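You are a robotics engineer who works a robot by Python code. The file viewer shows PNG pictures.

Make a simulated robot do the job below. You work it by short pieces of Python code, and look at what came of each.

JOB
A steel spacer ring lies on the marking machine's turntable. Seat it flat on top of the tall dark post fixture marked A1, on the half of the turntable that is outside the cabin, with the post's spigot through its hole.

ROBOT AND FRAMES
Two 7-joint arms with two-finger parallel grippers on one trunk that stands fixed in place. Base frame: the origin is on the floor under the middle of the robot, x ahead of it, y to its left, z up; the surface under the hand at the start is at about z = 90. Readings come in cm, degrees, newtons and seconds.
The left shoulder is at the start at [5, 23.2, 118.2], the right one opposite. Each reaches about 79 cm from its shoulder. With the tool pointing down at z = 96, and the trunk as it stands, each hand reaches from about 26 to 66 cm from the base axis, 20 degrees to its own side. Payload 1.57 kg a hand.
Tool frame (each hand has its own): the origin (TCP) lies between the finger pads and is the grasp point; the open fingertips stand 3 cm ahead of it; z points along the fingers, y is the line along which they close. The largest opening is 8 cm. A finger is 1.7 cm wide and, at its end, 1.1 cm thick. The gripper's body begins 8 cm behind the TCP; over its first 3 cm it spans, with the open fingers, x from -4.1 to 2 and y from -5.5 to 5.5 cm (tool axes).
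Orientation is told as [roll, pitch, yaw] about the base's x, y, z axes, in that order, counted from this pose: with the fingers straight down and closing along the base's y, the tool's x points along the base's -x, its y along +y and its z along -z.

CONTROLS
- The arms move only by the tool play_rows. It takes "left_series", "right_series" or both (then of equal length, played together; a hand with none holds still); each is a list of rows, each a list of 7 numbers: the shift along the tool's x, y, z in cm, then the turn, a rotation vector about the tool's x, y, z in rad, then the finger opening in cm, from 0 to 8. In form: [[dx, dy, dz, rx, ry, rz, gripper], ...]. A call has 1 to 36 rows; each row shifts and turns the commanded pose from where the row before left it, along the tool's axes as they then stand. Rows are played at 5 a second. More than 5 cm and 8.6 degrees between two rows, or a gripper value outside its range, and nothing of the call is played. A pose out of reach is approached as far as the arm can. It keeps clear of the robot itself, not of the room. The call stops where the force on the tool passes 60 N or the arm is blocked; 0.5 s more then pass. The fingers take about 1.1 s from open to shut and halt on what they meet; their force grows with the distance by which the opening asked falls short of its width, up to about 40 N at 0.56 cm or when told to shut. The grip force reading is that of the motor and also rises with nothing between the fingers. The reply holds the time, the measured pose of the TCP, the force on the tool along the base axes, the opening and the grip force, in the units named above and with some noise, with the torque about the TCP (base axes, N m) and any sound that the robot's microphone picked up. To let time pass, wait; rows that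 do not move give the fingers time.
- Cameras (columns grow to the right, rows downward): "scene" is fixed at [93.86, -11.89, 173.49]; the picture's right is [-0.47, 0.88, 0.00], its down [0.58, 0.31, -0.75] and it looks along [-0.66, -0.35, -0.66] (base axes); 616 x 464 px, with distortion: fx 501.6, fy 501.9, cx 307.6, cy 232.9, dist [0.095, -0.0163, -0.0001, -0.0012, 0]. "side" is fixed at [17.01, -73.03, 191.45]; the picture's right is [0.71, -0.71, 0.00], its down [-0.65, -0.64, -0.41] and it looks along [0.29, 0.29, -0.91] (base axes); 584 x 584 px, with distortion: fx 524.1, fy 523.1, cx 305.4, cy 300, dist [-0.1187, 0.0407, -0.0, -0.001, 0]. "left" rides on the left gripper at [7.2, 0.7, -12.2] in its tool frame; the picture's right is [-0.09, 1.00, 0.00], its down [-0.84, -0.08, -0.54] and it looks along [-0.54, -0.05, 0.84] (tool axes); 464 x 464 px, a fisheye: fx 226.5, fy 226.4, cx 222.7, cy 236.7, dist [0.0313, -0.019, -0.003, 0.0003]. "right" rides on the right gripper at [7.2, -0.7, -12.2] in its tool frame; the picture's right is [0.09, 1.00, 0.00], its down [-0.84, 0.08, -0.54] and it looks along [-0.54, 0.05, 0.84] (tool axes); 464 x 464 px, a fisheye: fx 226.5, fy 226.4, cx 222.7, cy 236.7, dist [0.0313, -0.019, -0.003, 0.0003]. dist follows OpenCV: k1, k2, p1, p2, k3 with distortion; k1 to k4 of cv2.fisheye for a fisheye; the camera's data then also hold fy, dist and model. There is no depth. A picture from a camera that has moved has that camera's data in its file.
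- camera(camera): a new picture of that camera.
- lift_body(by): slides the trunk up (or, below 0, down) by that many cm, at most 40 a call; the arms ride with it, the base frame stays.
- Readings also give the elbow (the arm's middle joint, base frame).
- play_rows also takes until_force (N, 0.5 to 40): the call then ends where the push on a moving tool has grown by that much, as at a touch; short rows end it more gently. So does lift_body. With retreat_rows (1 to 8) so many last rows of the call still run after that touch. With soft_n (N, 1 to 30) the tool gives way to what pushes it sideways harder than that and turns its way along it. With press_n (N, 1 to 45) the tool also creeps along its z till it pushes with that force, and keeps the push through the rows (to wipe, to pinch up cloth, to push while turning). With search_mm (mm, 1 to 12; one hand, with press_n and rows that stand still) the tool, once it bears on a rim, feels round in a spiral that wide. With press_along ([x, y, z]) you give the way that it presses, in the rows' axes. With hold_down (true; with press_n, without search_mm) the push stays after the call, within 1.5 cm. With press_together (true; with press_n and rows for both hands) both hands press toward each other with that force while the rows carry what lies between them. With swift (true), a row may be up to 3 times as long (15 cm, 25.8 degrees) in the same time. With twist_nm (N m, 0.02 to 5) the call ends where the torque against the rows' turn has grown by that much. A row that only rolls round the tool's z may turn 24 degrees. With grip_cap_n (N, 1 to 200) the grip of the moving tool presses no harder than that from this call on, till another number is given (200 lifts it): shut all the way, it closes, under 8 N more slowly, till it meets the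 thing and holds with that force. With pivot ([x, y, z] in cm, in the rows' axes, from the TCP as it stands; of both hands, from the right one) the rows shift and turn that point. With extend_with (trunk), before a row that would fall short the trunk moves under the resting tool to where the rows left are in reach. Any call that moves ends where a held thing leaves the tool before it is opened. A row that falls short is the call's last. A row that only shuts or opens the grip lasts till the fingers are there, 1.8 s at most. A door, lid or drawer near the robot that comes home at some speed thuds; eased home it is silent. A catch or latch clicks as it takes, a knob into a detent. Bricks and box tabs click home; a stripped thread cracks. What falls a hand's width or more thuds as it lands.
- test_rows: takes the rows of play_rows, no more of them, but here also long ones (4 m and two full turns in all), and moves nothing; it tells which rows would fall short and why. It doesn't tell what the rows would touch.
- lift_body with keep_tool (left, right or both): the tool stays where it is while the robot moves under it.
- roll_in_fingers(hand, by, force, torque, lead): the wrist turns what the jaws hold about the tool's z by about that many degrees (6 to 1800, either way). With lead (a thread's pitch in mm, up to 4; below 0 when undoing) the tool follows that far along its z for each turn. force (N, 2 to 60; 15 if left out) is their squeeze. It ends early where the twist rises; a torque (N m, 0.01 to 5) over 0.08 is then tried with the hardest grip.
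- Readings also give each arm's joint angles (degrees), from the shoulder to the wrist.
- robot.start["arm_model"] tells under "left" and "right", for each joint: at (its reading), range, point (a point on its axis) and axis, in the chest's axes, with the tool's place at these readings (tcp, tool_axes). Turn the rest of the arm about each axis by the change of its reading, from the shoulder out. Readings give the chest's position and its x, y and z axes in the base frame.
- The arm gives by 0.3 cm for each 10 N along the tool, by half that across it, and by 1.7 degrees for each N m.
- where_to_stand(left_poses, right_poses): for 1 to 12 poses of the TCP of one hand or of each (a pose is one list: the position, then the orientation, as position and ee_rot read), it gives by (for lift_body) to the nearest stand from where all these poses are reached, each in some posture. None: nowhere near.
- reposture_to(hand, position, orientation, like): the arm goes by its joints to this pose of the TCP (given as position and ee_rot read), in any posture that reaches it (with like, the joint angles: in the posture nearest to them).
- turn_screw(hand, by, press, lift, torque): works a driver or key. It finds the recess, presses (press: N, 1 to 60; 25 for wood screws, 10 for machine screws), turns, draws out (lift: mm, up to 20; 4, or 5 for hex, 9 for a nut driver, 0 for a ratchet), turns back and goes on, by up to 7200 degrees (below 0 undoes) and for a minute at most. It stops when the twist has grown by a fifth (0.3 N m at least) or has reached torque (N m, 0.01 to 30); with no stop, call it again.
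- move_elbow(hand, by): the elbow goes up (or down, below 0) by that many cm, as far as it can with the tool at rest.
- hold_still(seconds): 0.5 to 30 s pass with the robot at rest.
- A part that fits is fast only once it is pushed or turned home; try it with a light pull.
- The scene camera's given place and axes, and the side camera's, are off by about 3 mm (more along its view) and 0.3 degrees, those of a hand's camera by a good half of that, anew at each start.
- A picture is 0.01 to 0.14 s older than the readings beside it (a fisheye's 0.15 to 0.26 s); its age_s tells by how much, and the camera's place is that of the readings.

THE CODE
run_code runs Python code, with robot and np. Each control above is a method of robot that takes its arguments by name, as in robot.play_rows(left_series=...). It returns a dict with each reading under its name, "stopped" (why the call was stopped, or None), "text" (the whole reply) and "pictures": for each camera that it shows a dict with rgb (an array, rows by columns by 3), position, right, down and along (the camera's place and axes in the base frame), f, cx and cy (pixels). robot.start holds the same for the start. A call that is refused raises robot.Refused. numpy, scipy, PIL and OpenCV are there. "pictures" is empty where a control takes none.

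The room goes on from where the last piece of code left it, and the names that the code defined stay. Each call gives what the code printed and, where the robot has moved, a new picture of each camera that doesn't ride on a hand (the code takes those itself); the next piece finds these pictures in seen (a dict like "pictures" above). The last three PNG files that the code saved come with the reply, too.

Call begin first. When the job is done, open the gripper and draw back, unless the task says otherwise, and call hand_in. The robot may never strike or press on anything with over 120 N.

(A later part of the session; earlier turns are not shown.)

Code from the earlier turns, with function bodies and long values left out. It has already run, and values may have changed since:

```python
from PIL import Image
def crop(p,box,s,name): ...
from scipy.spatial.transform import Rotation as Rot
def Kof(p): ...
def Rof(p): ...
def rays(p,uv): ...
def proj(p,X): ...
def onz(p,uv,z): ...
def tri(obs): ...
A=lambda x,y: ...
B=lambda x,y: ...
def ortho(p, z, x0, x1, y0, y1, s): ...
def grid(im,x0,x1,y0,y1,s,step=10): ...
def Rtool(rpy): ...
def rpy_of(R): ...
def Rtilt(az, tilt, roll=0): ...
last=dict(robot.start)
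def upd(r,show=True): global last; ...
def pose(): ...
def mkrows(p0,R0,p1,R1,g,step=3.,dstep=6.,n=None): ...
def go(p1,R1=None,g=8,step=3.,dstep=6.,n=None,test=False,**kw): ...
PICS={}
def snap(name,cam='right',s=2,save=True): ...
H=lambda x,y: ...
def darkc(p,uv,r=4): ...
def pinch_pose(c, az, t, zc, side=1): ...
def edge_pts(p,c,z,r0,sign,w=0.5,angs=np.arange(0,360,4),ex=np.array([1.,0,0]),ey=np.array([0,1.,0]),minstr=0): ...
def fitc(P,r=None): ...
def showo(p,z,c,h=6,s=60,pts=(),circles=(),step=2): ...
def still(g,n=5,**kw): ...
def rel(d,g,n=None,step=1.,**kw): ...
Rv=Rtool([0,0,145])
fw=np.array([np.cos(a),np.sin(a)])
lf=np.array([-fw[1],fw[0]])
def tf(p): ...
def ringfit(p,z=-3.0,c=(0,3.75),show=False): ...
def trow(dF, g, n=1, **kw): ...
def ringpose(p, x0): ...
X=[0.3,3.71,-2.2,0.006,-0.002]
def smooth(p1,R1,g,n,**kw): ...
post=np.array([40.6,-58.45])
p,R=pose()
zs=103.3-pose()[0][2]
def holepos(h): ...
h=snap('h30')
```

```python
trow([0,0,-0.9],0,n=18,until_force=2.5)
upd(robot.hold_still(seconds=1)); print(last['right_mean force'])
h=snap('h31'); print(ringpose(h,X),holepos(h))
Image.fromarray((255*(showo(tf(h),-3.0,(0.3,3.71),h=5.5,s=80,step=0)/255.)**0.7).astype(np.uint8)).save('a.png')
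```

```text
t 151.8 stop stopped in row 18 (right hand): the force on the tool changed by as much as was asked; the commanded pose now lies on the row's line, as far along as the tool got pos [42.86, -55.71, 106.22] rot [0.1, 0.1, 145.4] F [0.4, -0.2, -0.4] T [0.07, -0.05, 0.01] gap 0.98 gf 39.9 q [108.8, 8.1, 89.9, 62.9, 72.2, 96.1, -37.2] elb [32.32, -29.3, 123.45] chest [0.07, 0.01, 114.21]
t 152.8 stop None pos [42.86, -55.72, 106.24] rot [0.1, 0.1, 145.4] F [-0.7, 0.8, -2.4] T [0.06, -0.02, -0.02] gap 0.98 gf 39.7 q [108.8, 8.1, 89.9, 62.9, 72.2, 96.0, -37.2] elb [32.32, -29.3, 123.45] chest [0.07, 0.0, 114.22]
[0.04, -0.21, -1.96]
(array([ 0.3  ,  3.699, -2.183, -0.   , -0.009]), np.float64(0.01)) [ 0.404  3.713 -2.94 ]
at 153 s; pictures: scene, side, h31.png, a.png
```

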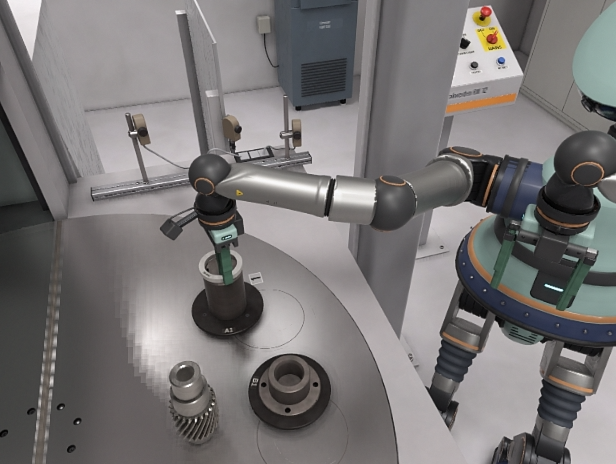

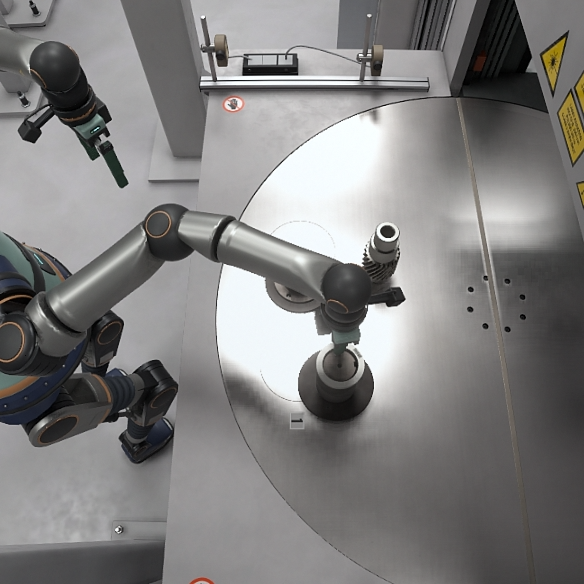

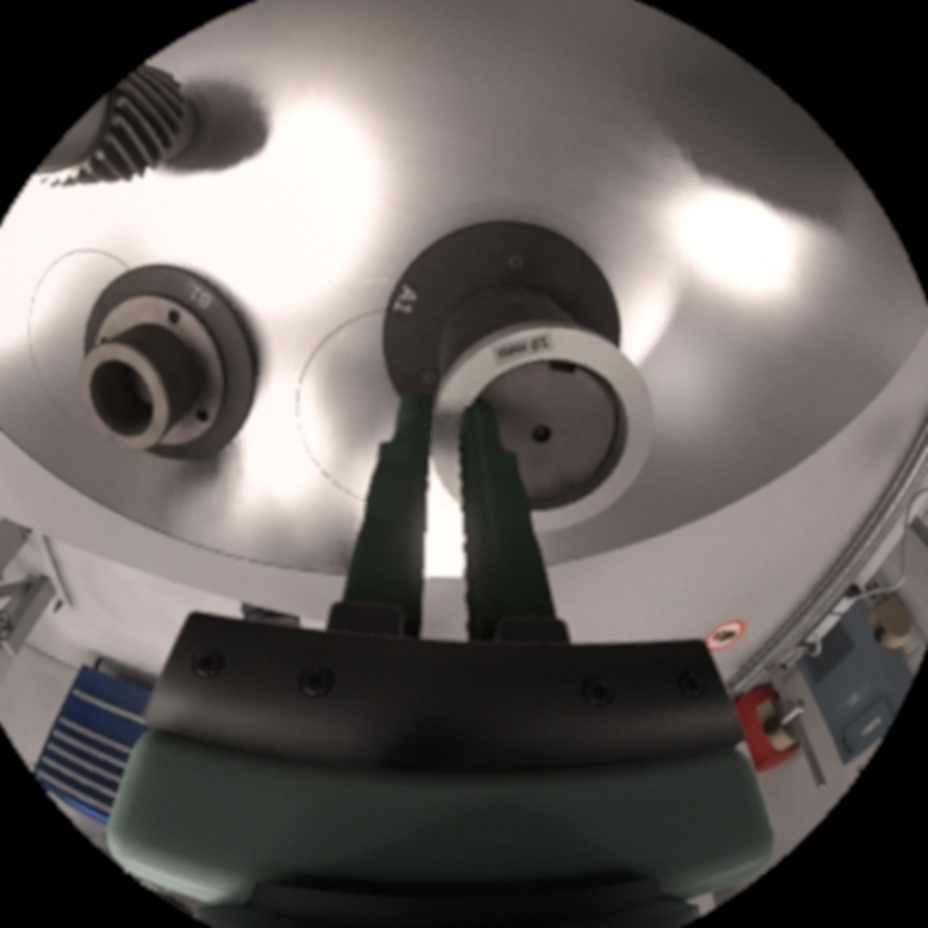

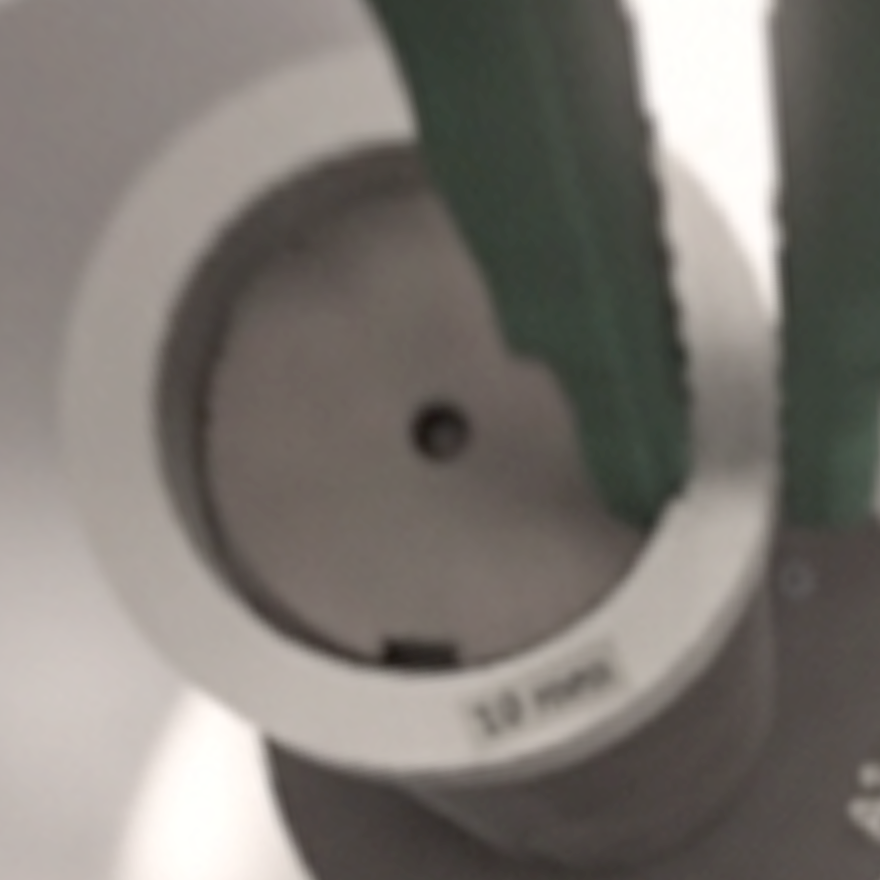

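```python
trow([0.08,0,0.0],0,n=2)
upd(robot.hold_still(seconds=0.6)); print(last['right_mean force'])
h=snap('h32',save=False); print(ringpose(h,X),holepos(h))
r=upd(robot.play_rows(right_series=[[0,0,0,0,0,0,g] for g in (0.7,1.1,1.5,2.2,2.2)])); print(r['text'][-300:])
upd(robot.hold_still(seconds=1)); print(last['right_mean force'])
h=snap('h33'); print(ringpose(h,[0.35,3.7,-2.95,0,0]),holepos(h))
Image.fromarray((255*(showo(tf(h),-3.0,(0.3,3.71),h=5.5,s=80,step=0)/255.)**0.7).astype(np.uint8)).save('a.png')
```

```text
t 153.2 stop None pos [43.0, -55.66, 106.15] rot [0.1, 0.2, 145.4] F [0.2, 0.1, -2.1] T [0.03, -0.05, 0.04] gap 0.98 gf 40.4 q [108.8, 7.9, 89.9, 63.3, 72.3, 95.9, -37.4] elb [32.5, -29.45, 123.52] chest [0.07, 0.01, 114.22]
t 153.8 stop None pos [43.0, -55.66, 106.15] rot [0.2, 0.1, 145.4] F [0.2, -0.3, -0.5] T [0.03, -0.01, 0.02] gap 0.98 gf 39.9 q [108.8, 7.9, 89.9, 63.2, 72.2, 95.9, -37.4] elb [32.5, -29.45, 123.52] chest [0.07, 0.01, 114.22]
[0.25, -0.76, -0.89]
(array([ 3.040e-01,  3.703e+00, -2.197e+00,  3.000e-03, -9.000e-03]), np.float64(0.01)) [ 0.335  3.731 -2.85 ]
t 155.6 stop None pos [42.98, -55.66, 106.16] rot [-0.1, 0.0, 145.0] F [-0.1, 0.1, 0.0] T [0.03, 0.0, 0.0] gap 2.17 gf 0.1 q [108.8, 8.1, 89.9, 63.0, 72.2, 96.2, -37.0] elb [32.18, -29.04, 123.72] chest [0.06, 0.02, 114.22]
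t angles: [108.8, 8.1, 89.9, 63.0, 72.2, 96.2, -37.0]
right_elbow: [32.18, -29.04, 123.72]
right joints allow a turn about the tool's z of: [210.0, -140.0]
trunk travel left (down, up): [-31.1, 13.2]
chest position: [0.06, 0.02, 114.22]
chest axes: [[1.0, 0.0, 0.0], [0.0, 1.0, 0.0], [0.0, 0.0, 1.0]]
t 156.6 stop None pos [42.99, -55.65, 106.16] rot [-0.1, 0.0, 145.0] F [0.7, -0.1, -0.6] T [0.01, -0.02, 0.0] gap 2.17 gf 0.1 q [108.8, 8.1, 89.9, 63.0, 72.2, 96.2, -37.0] elb [32.18, -29.04, 123.72] chest [0.06, 0.02, 114.22]
[-0.06, -0.07, -0.36]
(array([ 3.300e-01,  3.811e+00, -3.016e+00, -3.000e-03,  1.000e-03]), np.float64(0.01)) [ 0.296  3.754 -2.86 ]
at 157 s; pictures: scene, side, h33.png, a.png
```

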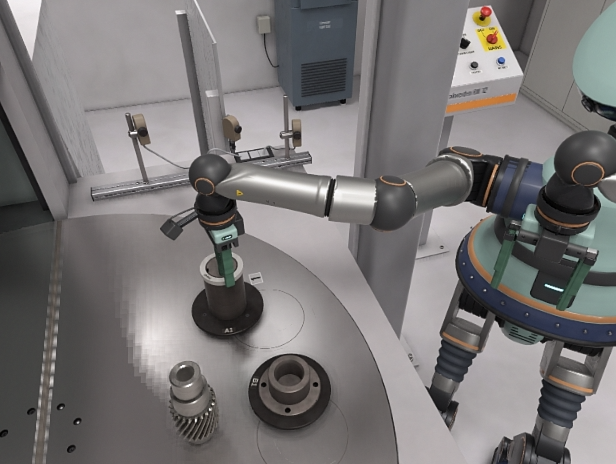

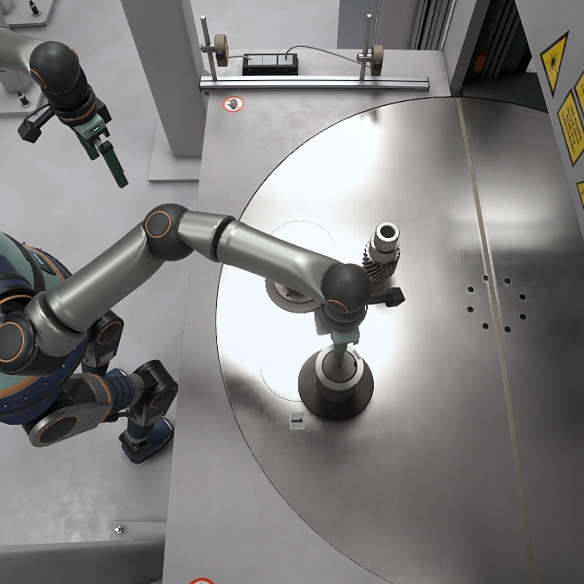

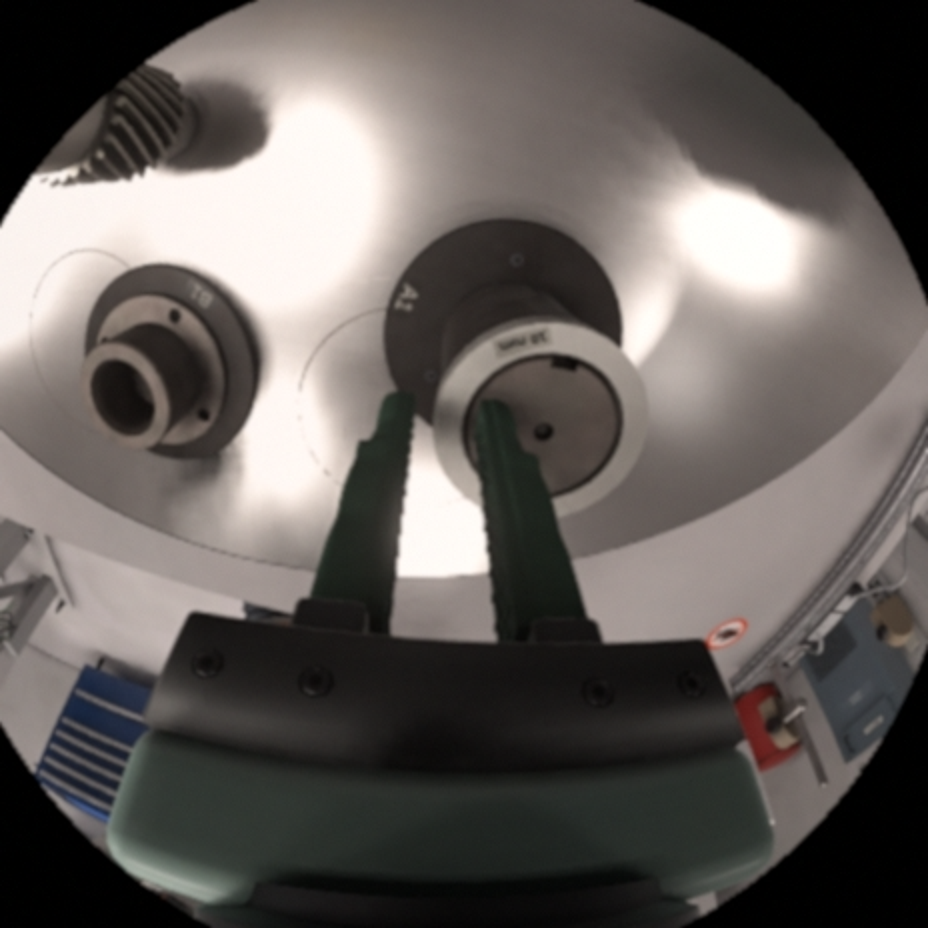

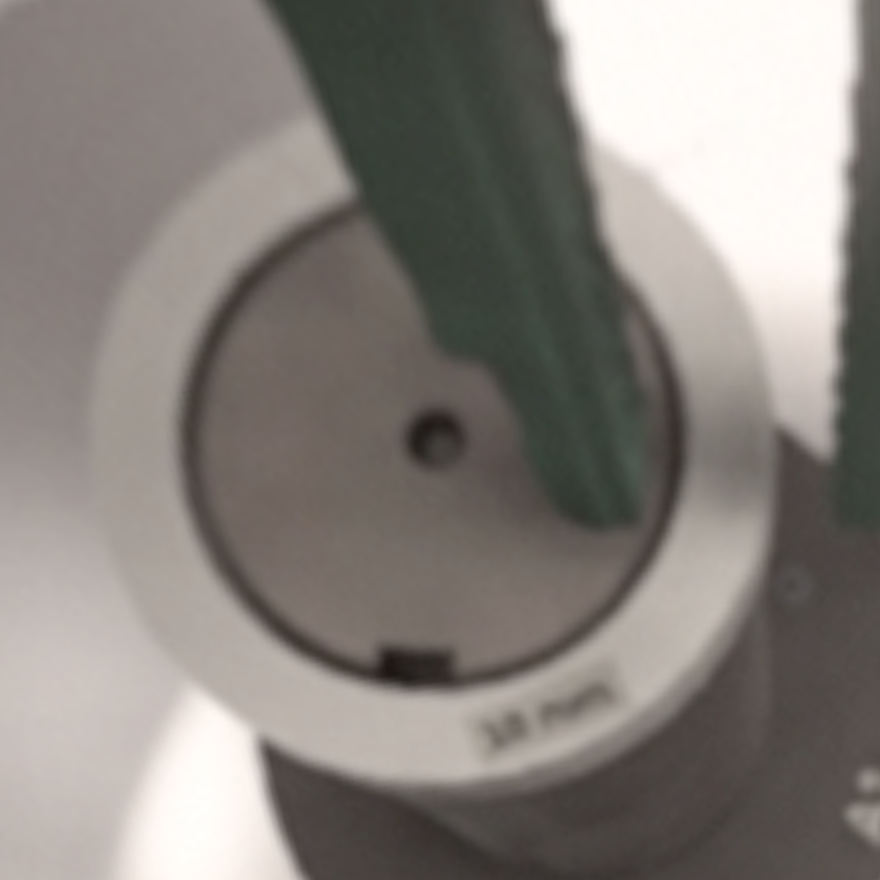

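```python
trow([0,0,4],2.2,n=6)
p,R=pose()
go([p[0],p[1],116],Rv,g=8,step=2)
snap('h34')
print(go([24,-46,120],Rv,test=True))
go([24,-46,120],Rv,g=8,step=2)
upd(robot.hold_still(seconds=2))
a=snap('s1','scene',save=False); b=snap('s2','side',save=False)
crop(a,(70,230,350,460),4,'a.png'); crop(b,(250,200,530,480),4,'b.png')
```

```text
t 158.1 stop None pos [42.76, -55.59, 110.04] rot [-0.1, 0.0, 145.0] F [-0.5, -0.4, 0.0] T [0.0, -0.04, -0.01] gap 2.17 gf 0.1 q [112.5, 9.4, 87.5, 58.3, 70.2, 100.4, -35.0] elb [31.36, -30.1, 125.4] chest [0.06, 0.02, 114.22]
t 159.1 stop None pos [42.83, -55.62, 116.24] rot [0.0, -0.1, 145.1] F [-0.4, 0.2, 1.0] T [0.01, -0.02, 0.01] gap 7.97 gf 0.0 q [118.6, 13.6, 84.5, 46.4, 68.1, 107.5, -29.8] elb [29.68, -32.06, 128.18] chest [0.05, 0.02, 114.22]
every row is in reach
t 161.8 stop None pos [23.92, -45.97, 120.02] rot [-0.1, 0.1, 145.1] F [0.7, 0.4, -0.1] T [0.02, -0.02, 0.02] gap 7.97 gf 0.1 q [130.2, -12.8, 74.2, 101.3, 45.6, 102.4, -64.4] elb [27.02, -18.55, 133.56] chest [0.06, 0.02, 114.18]
t 163.8 stop None pos [23.95, -45.98, 119.99] rot [-0.1, -0.1, 145.1] F [-0.2, 0.1, -0.3] T [-0.02, -0.04, -0.02] gap 7.97 gf 0.1 q [130.1, -12.7, 74.3, 101.2, 45.6, 102.5, -64.3] elb [27.02, -18.55, 133.56] chest [0.06, 0.02, 114.18]
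at 164 s; pictures: scene, side, h34.png, a.png, b.png
```

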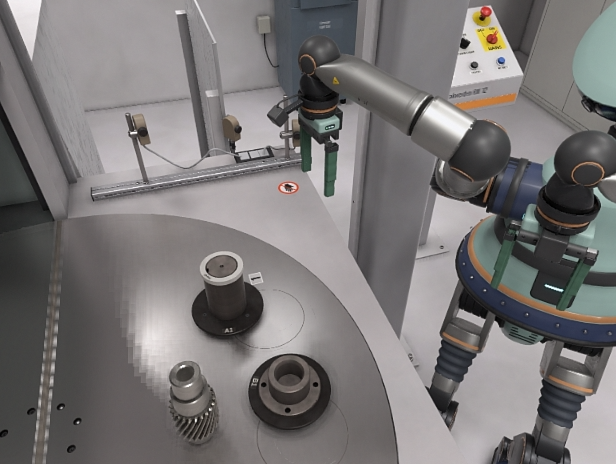

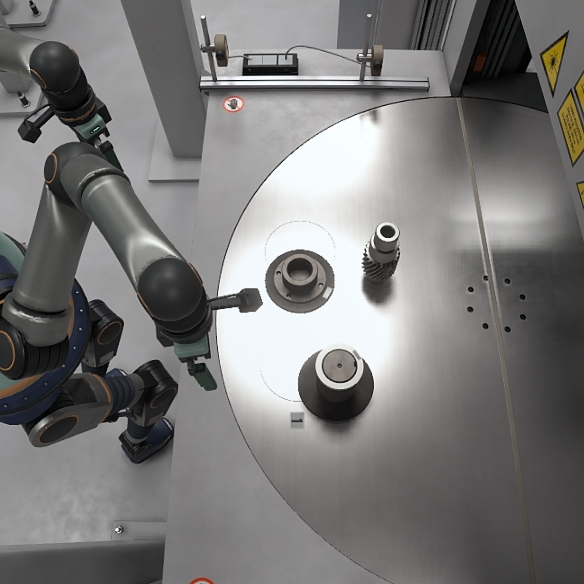

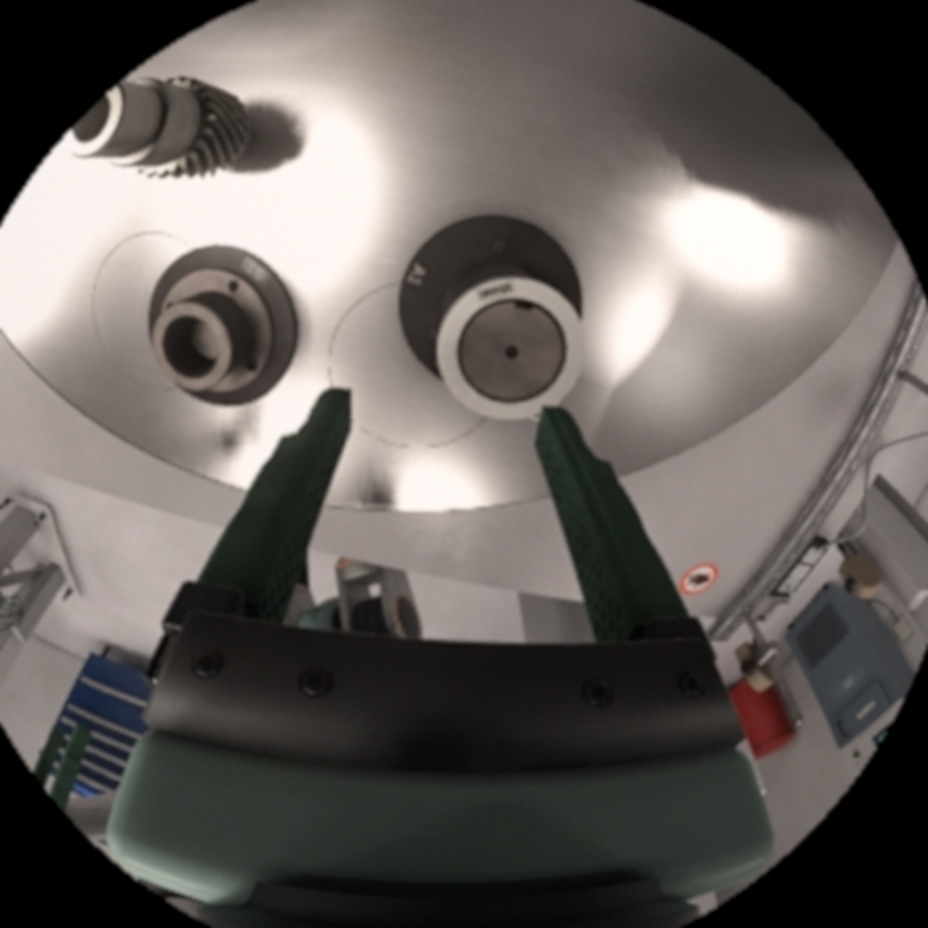

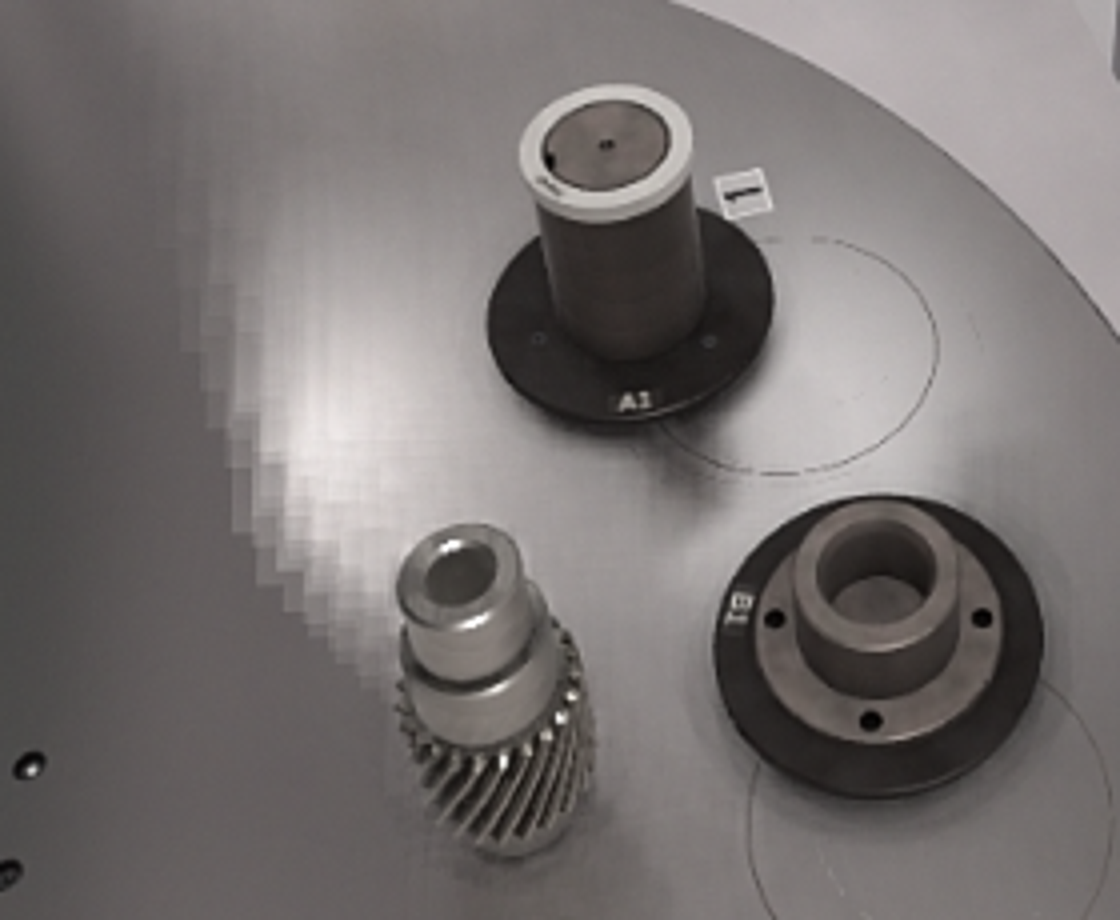

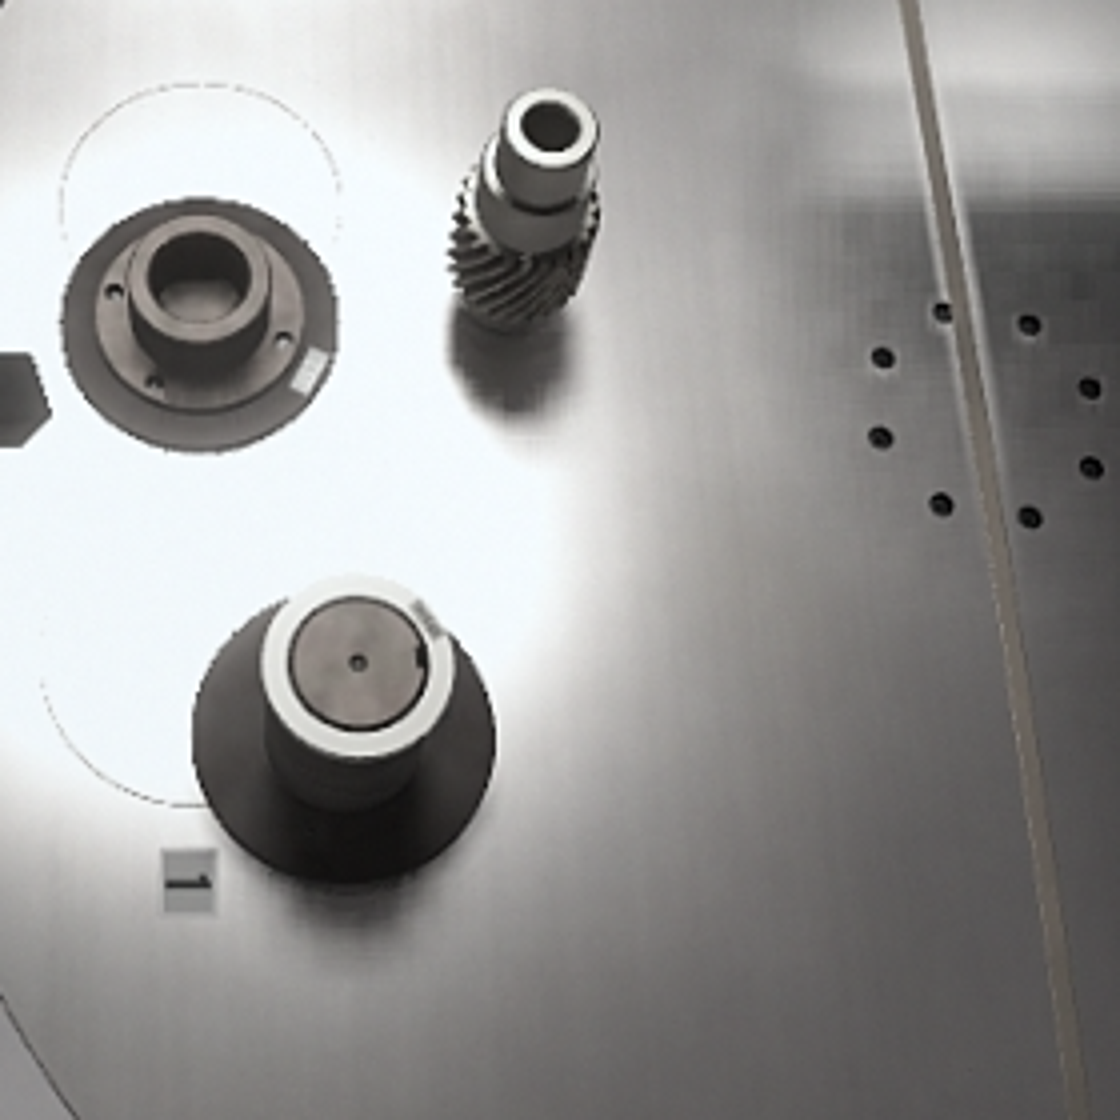

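Request:
hand_in()

```text
Handed in.
```

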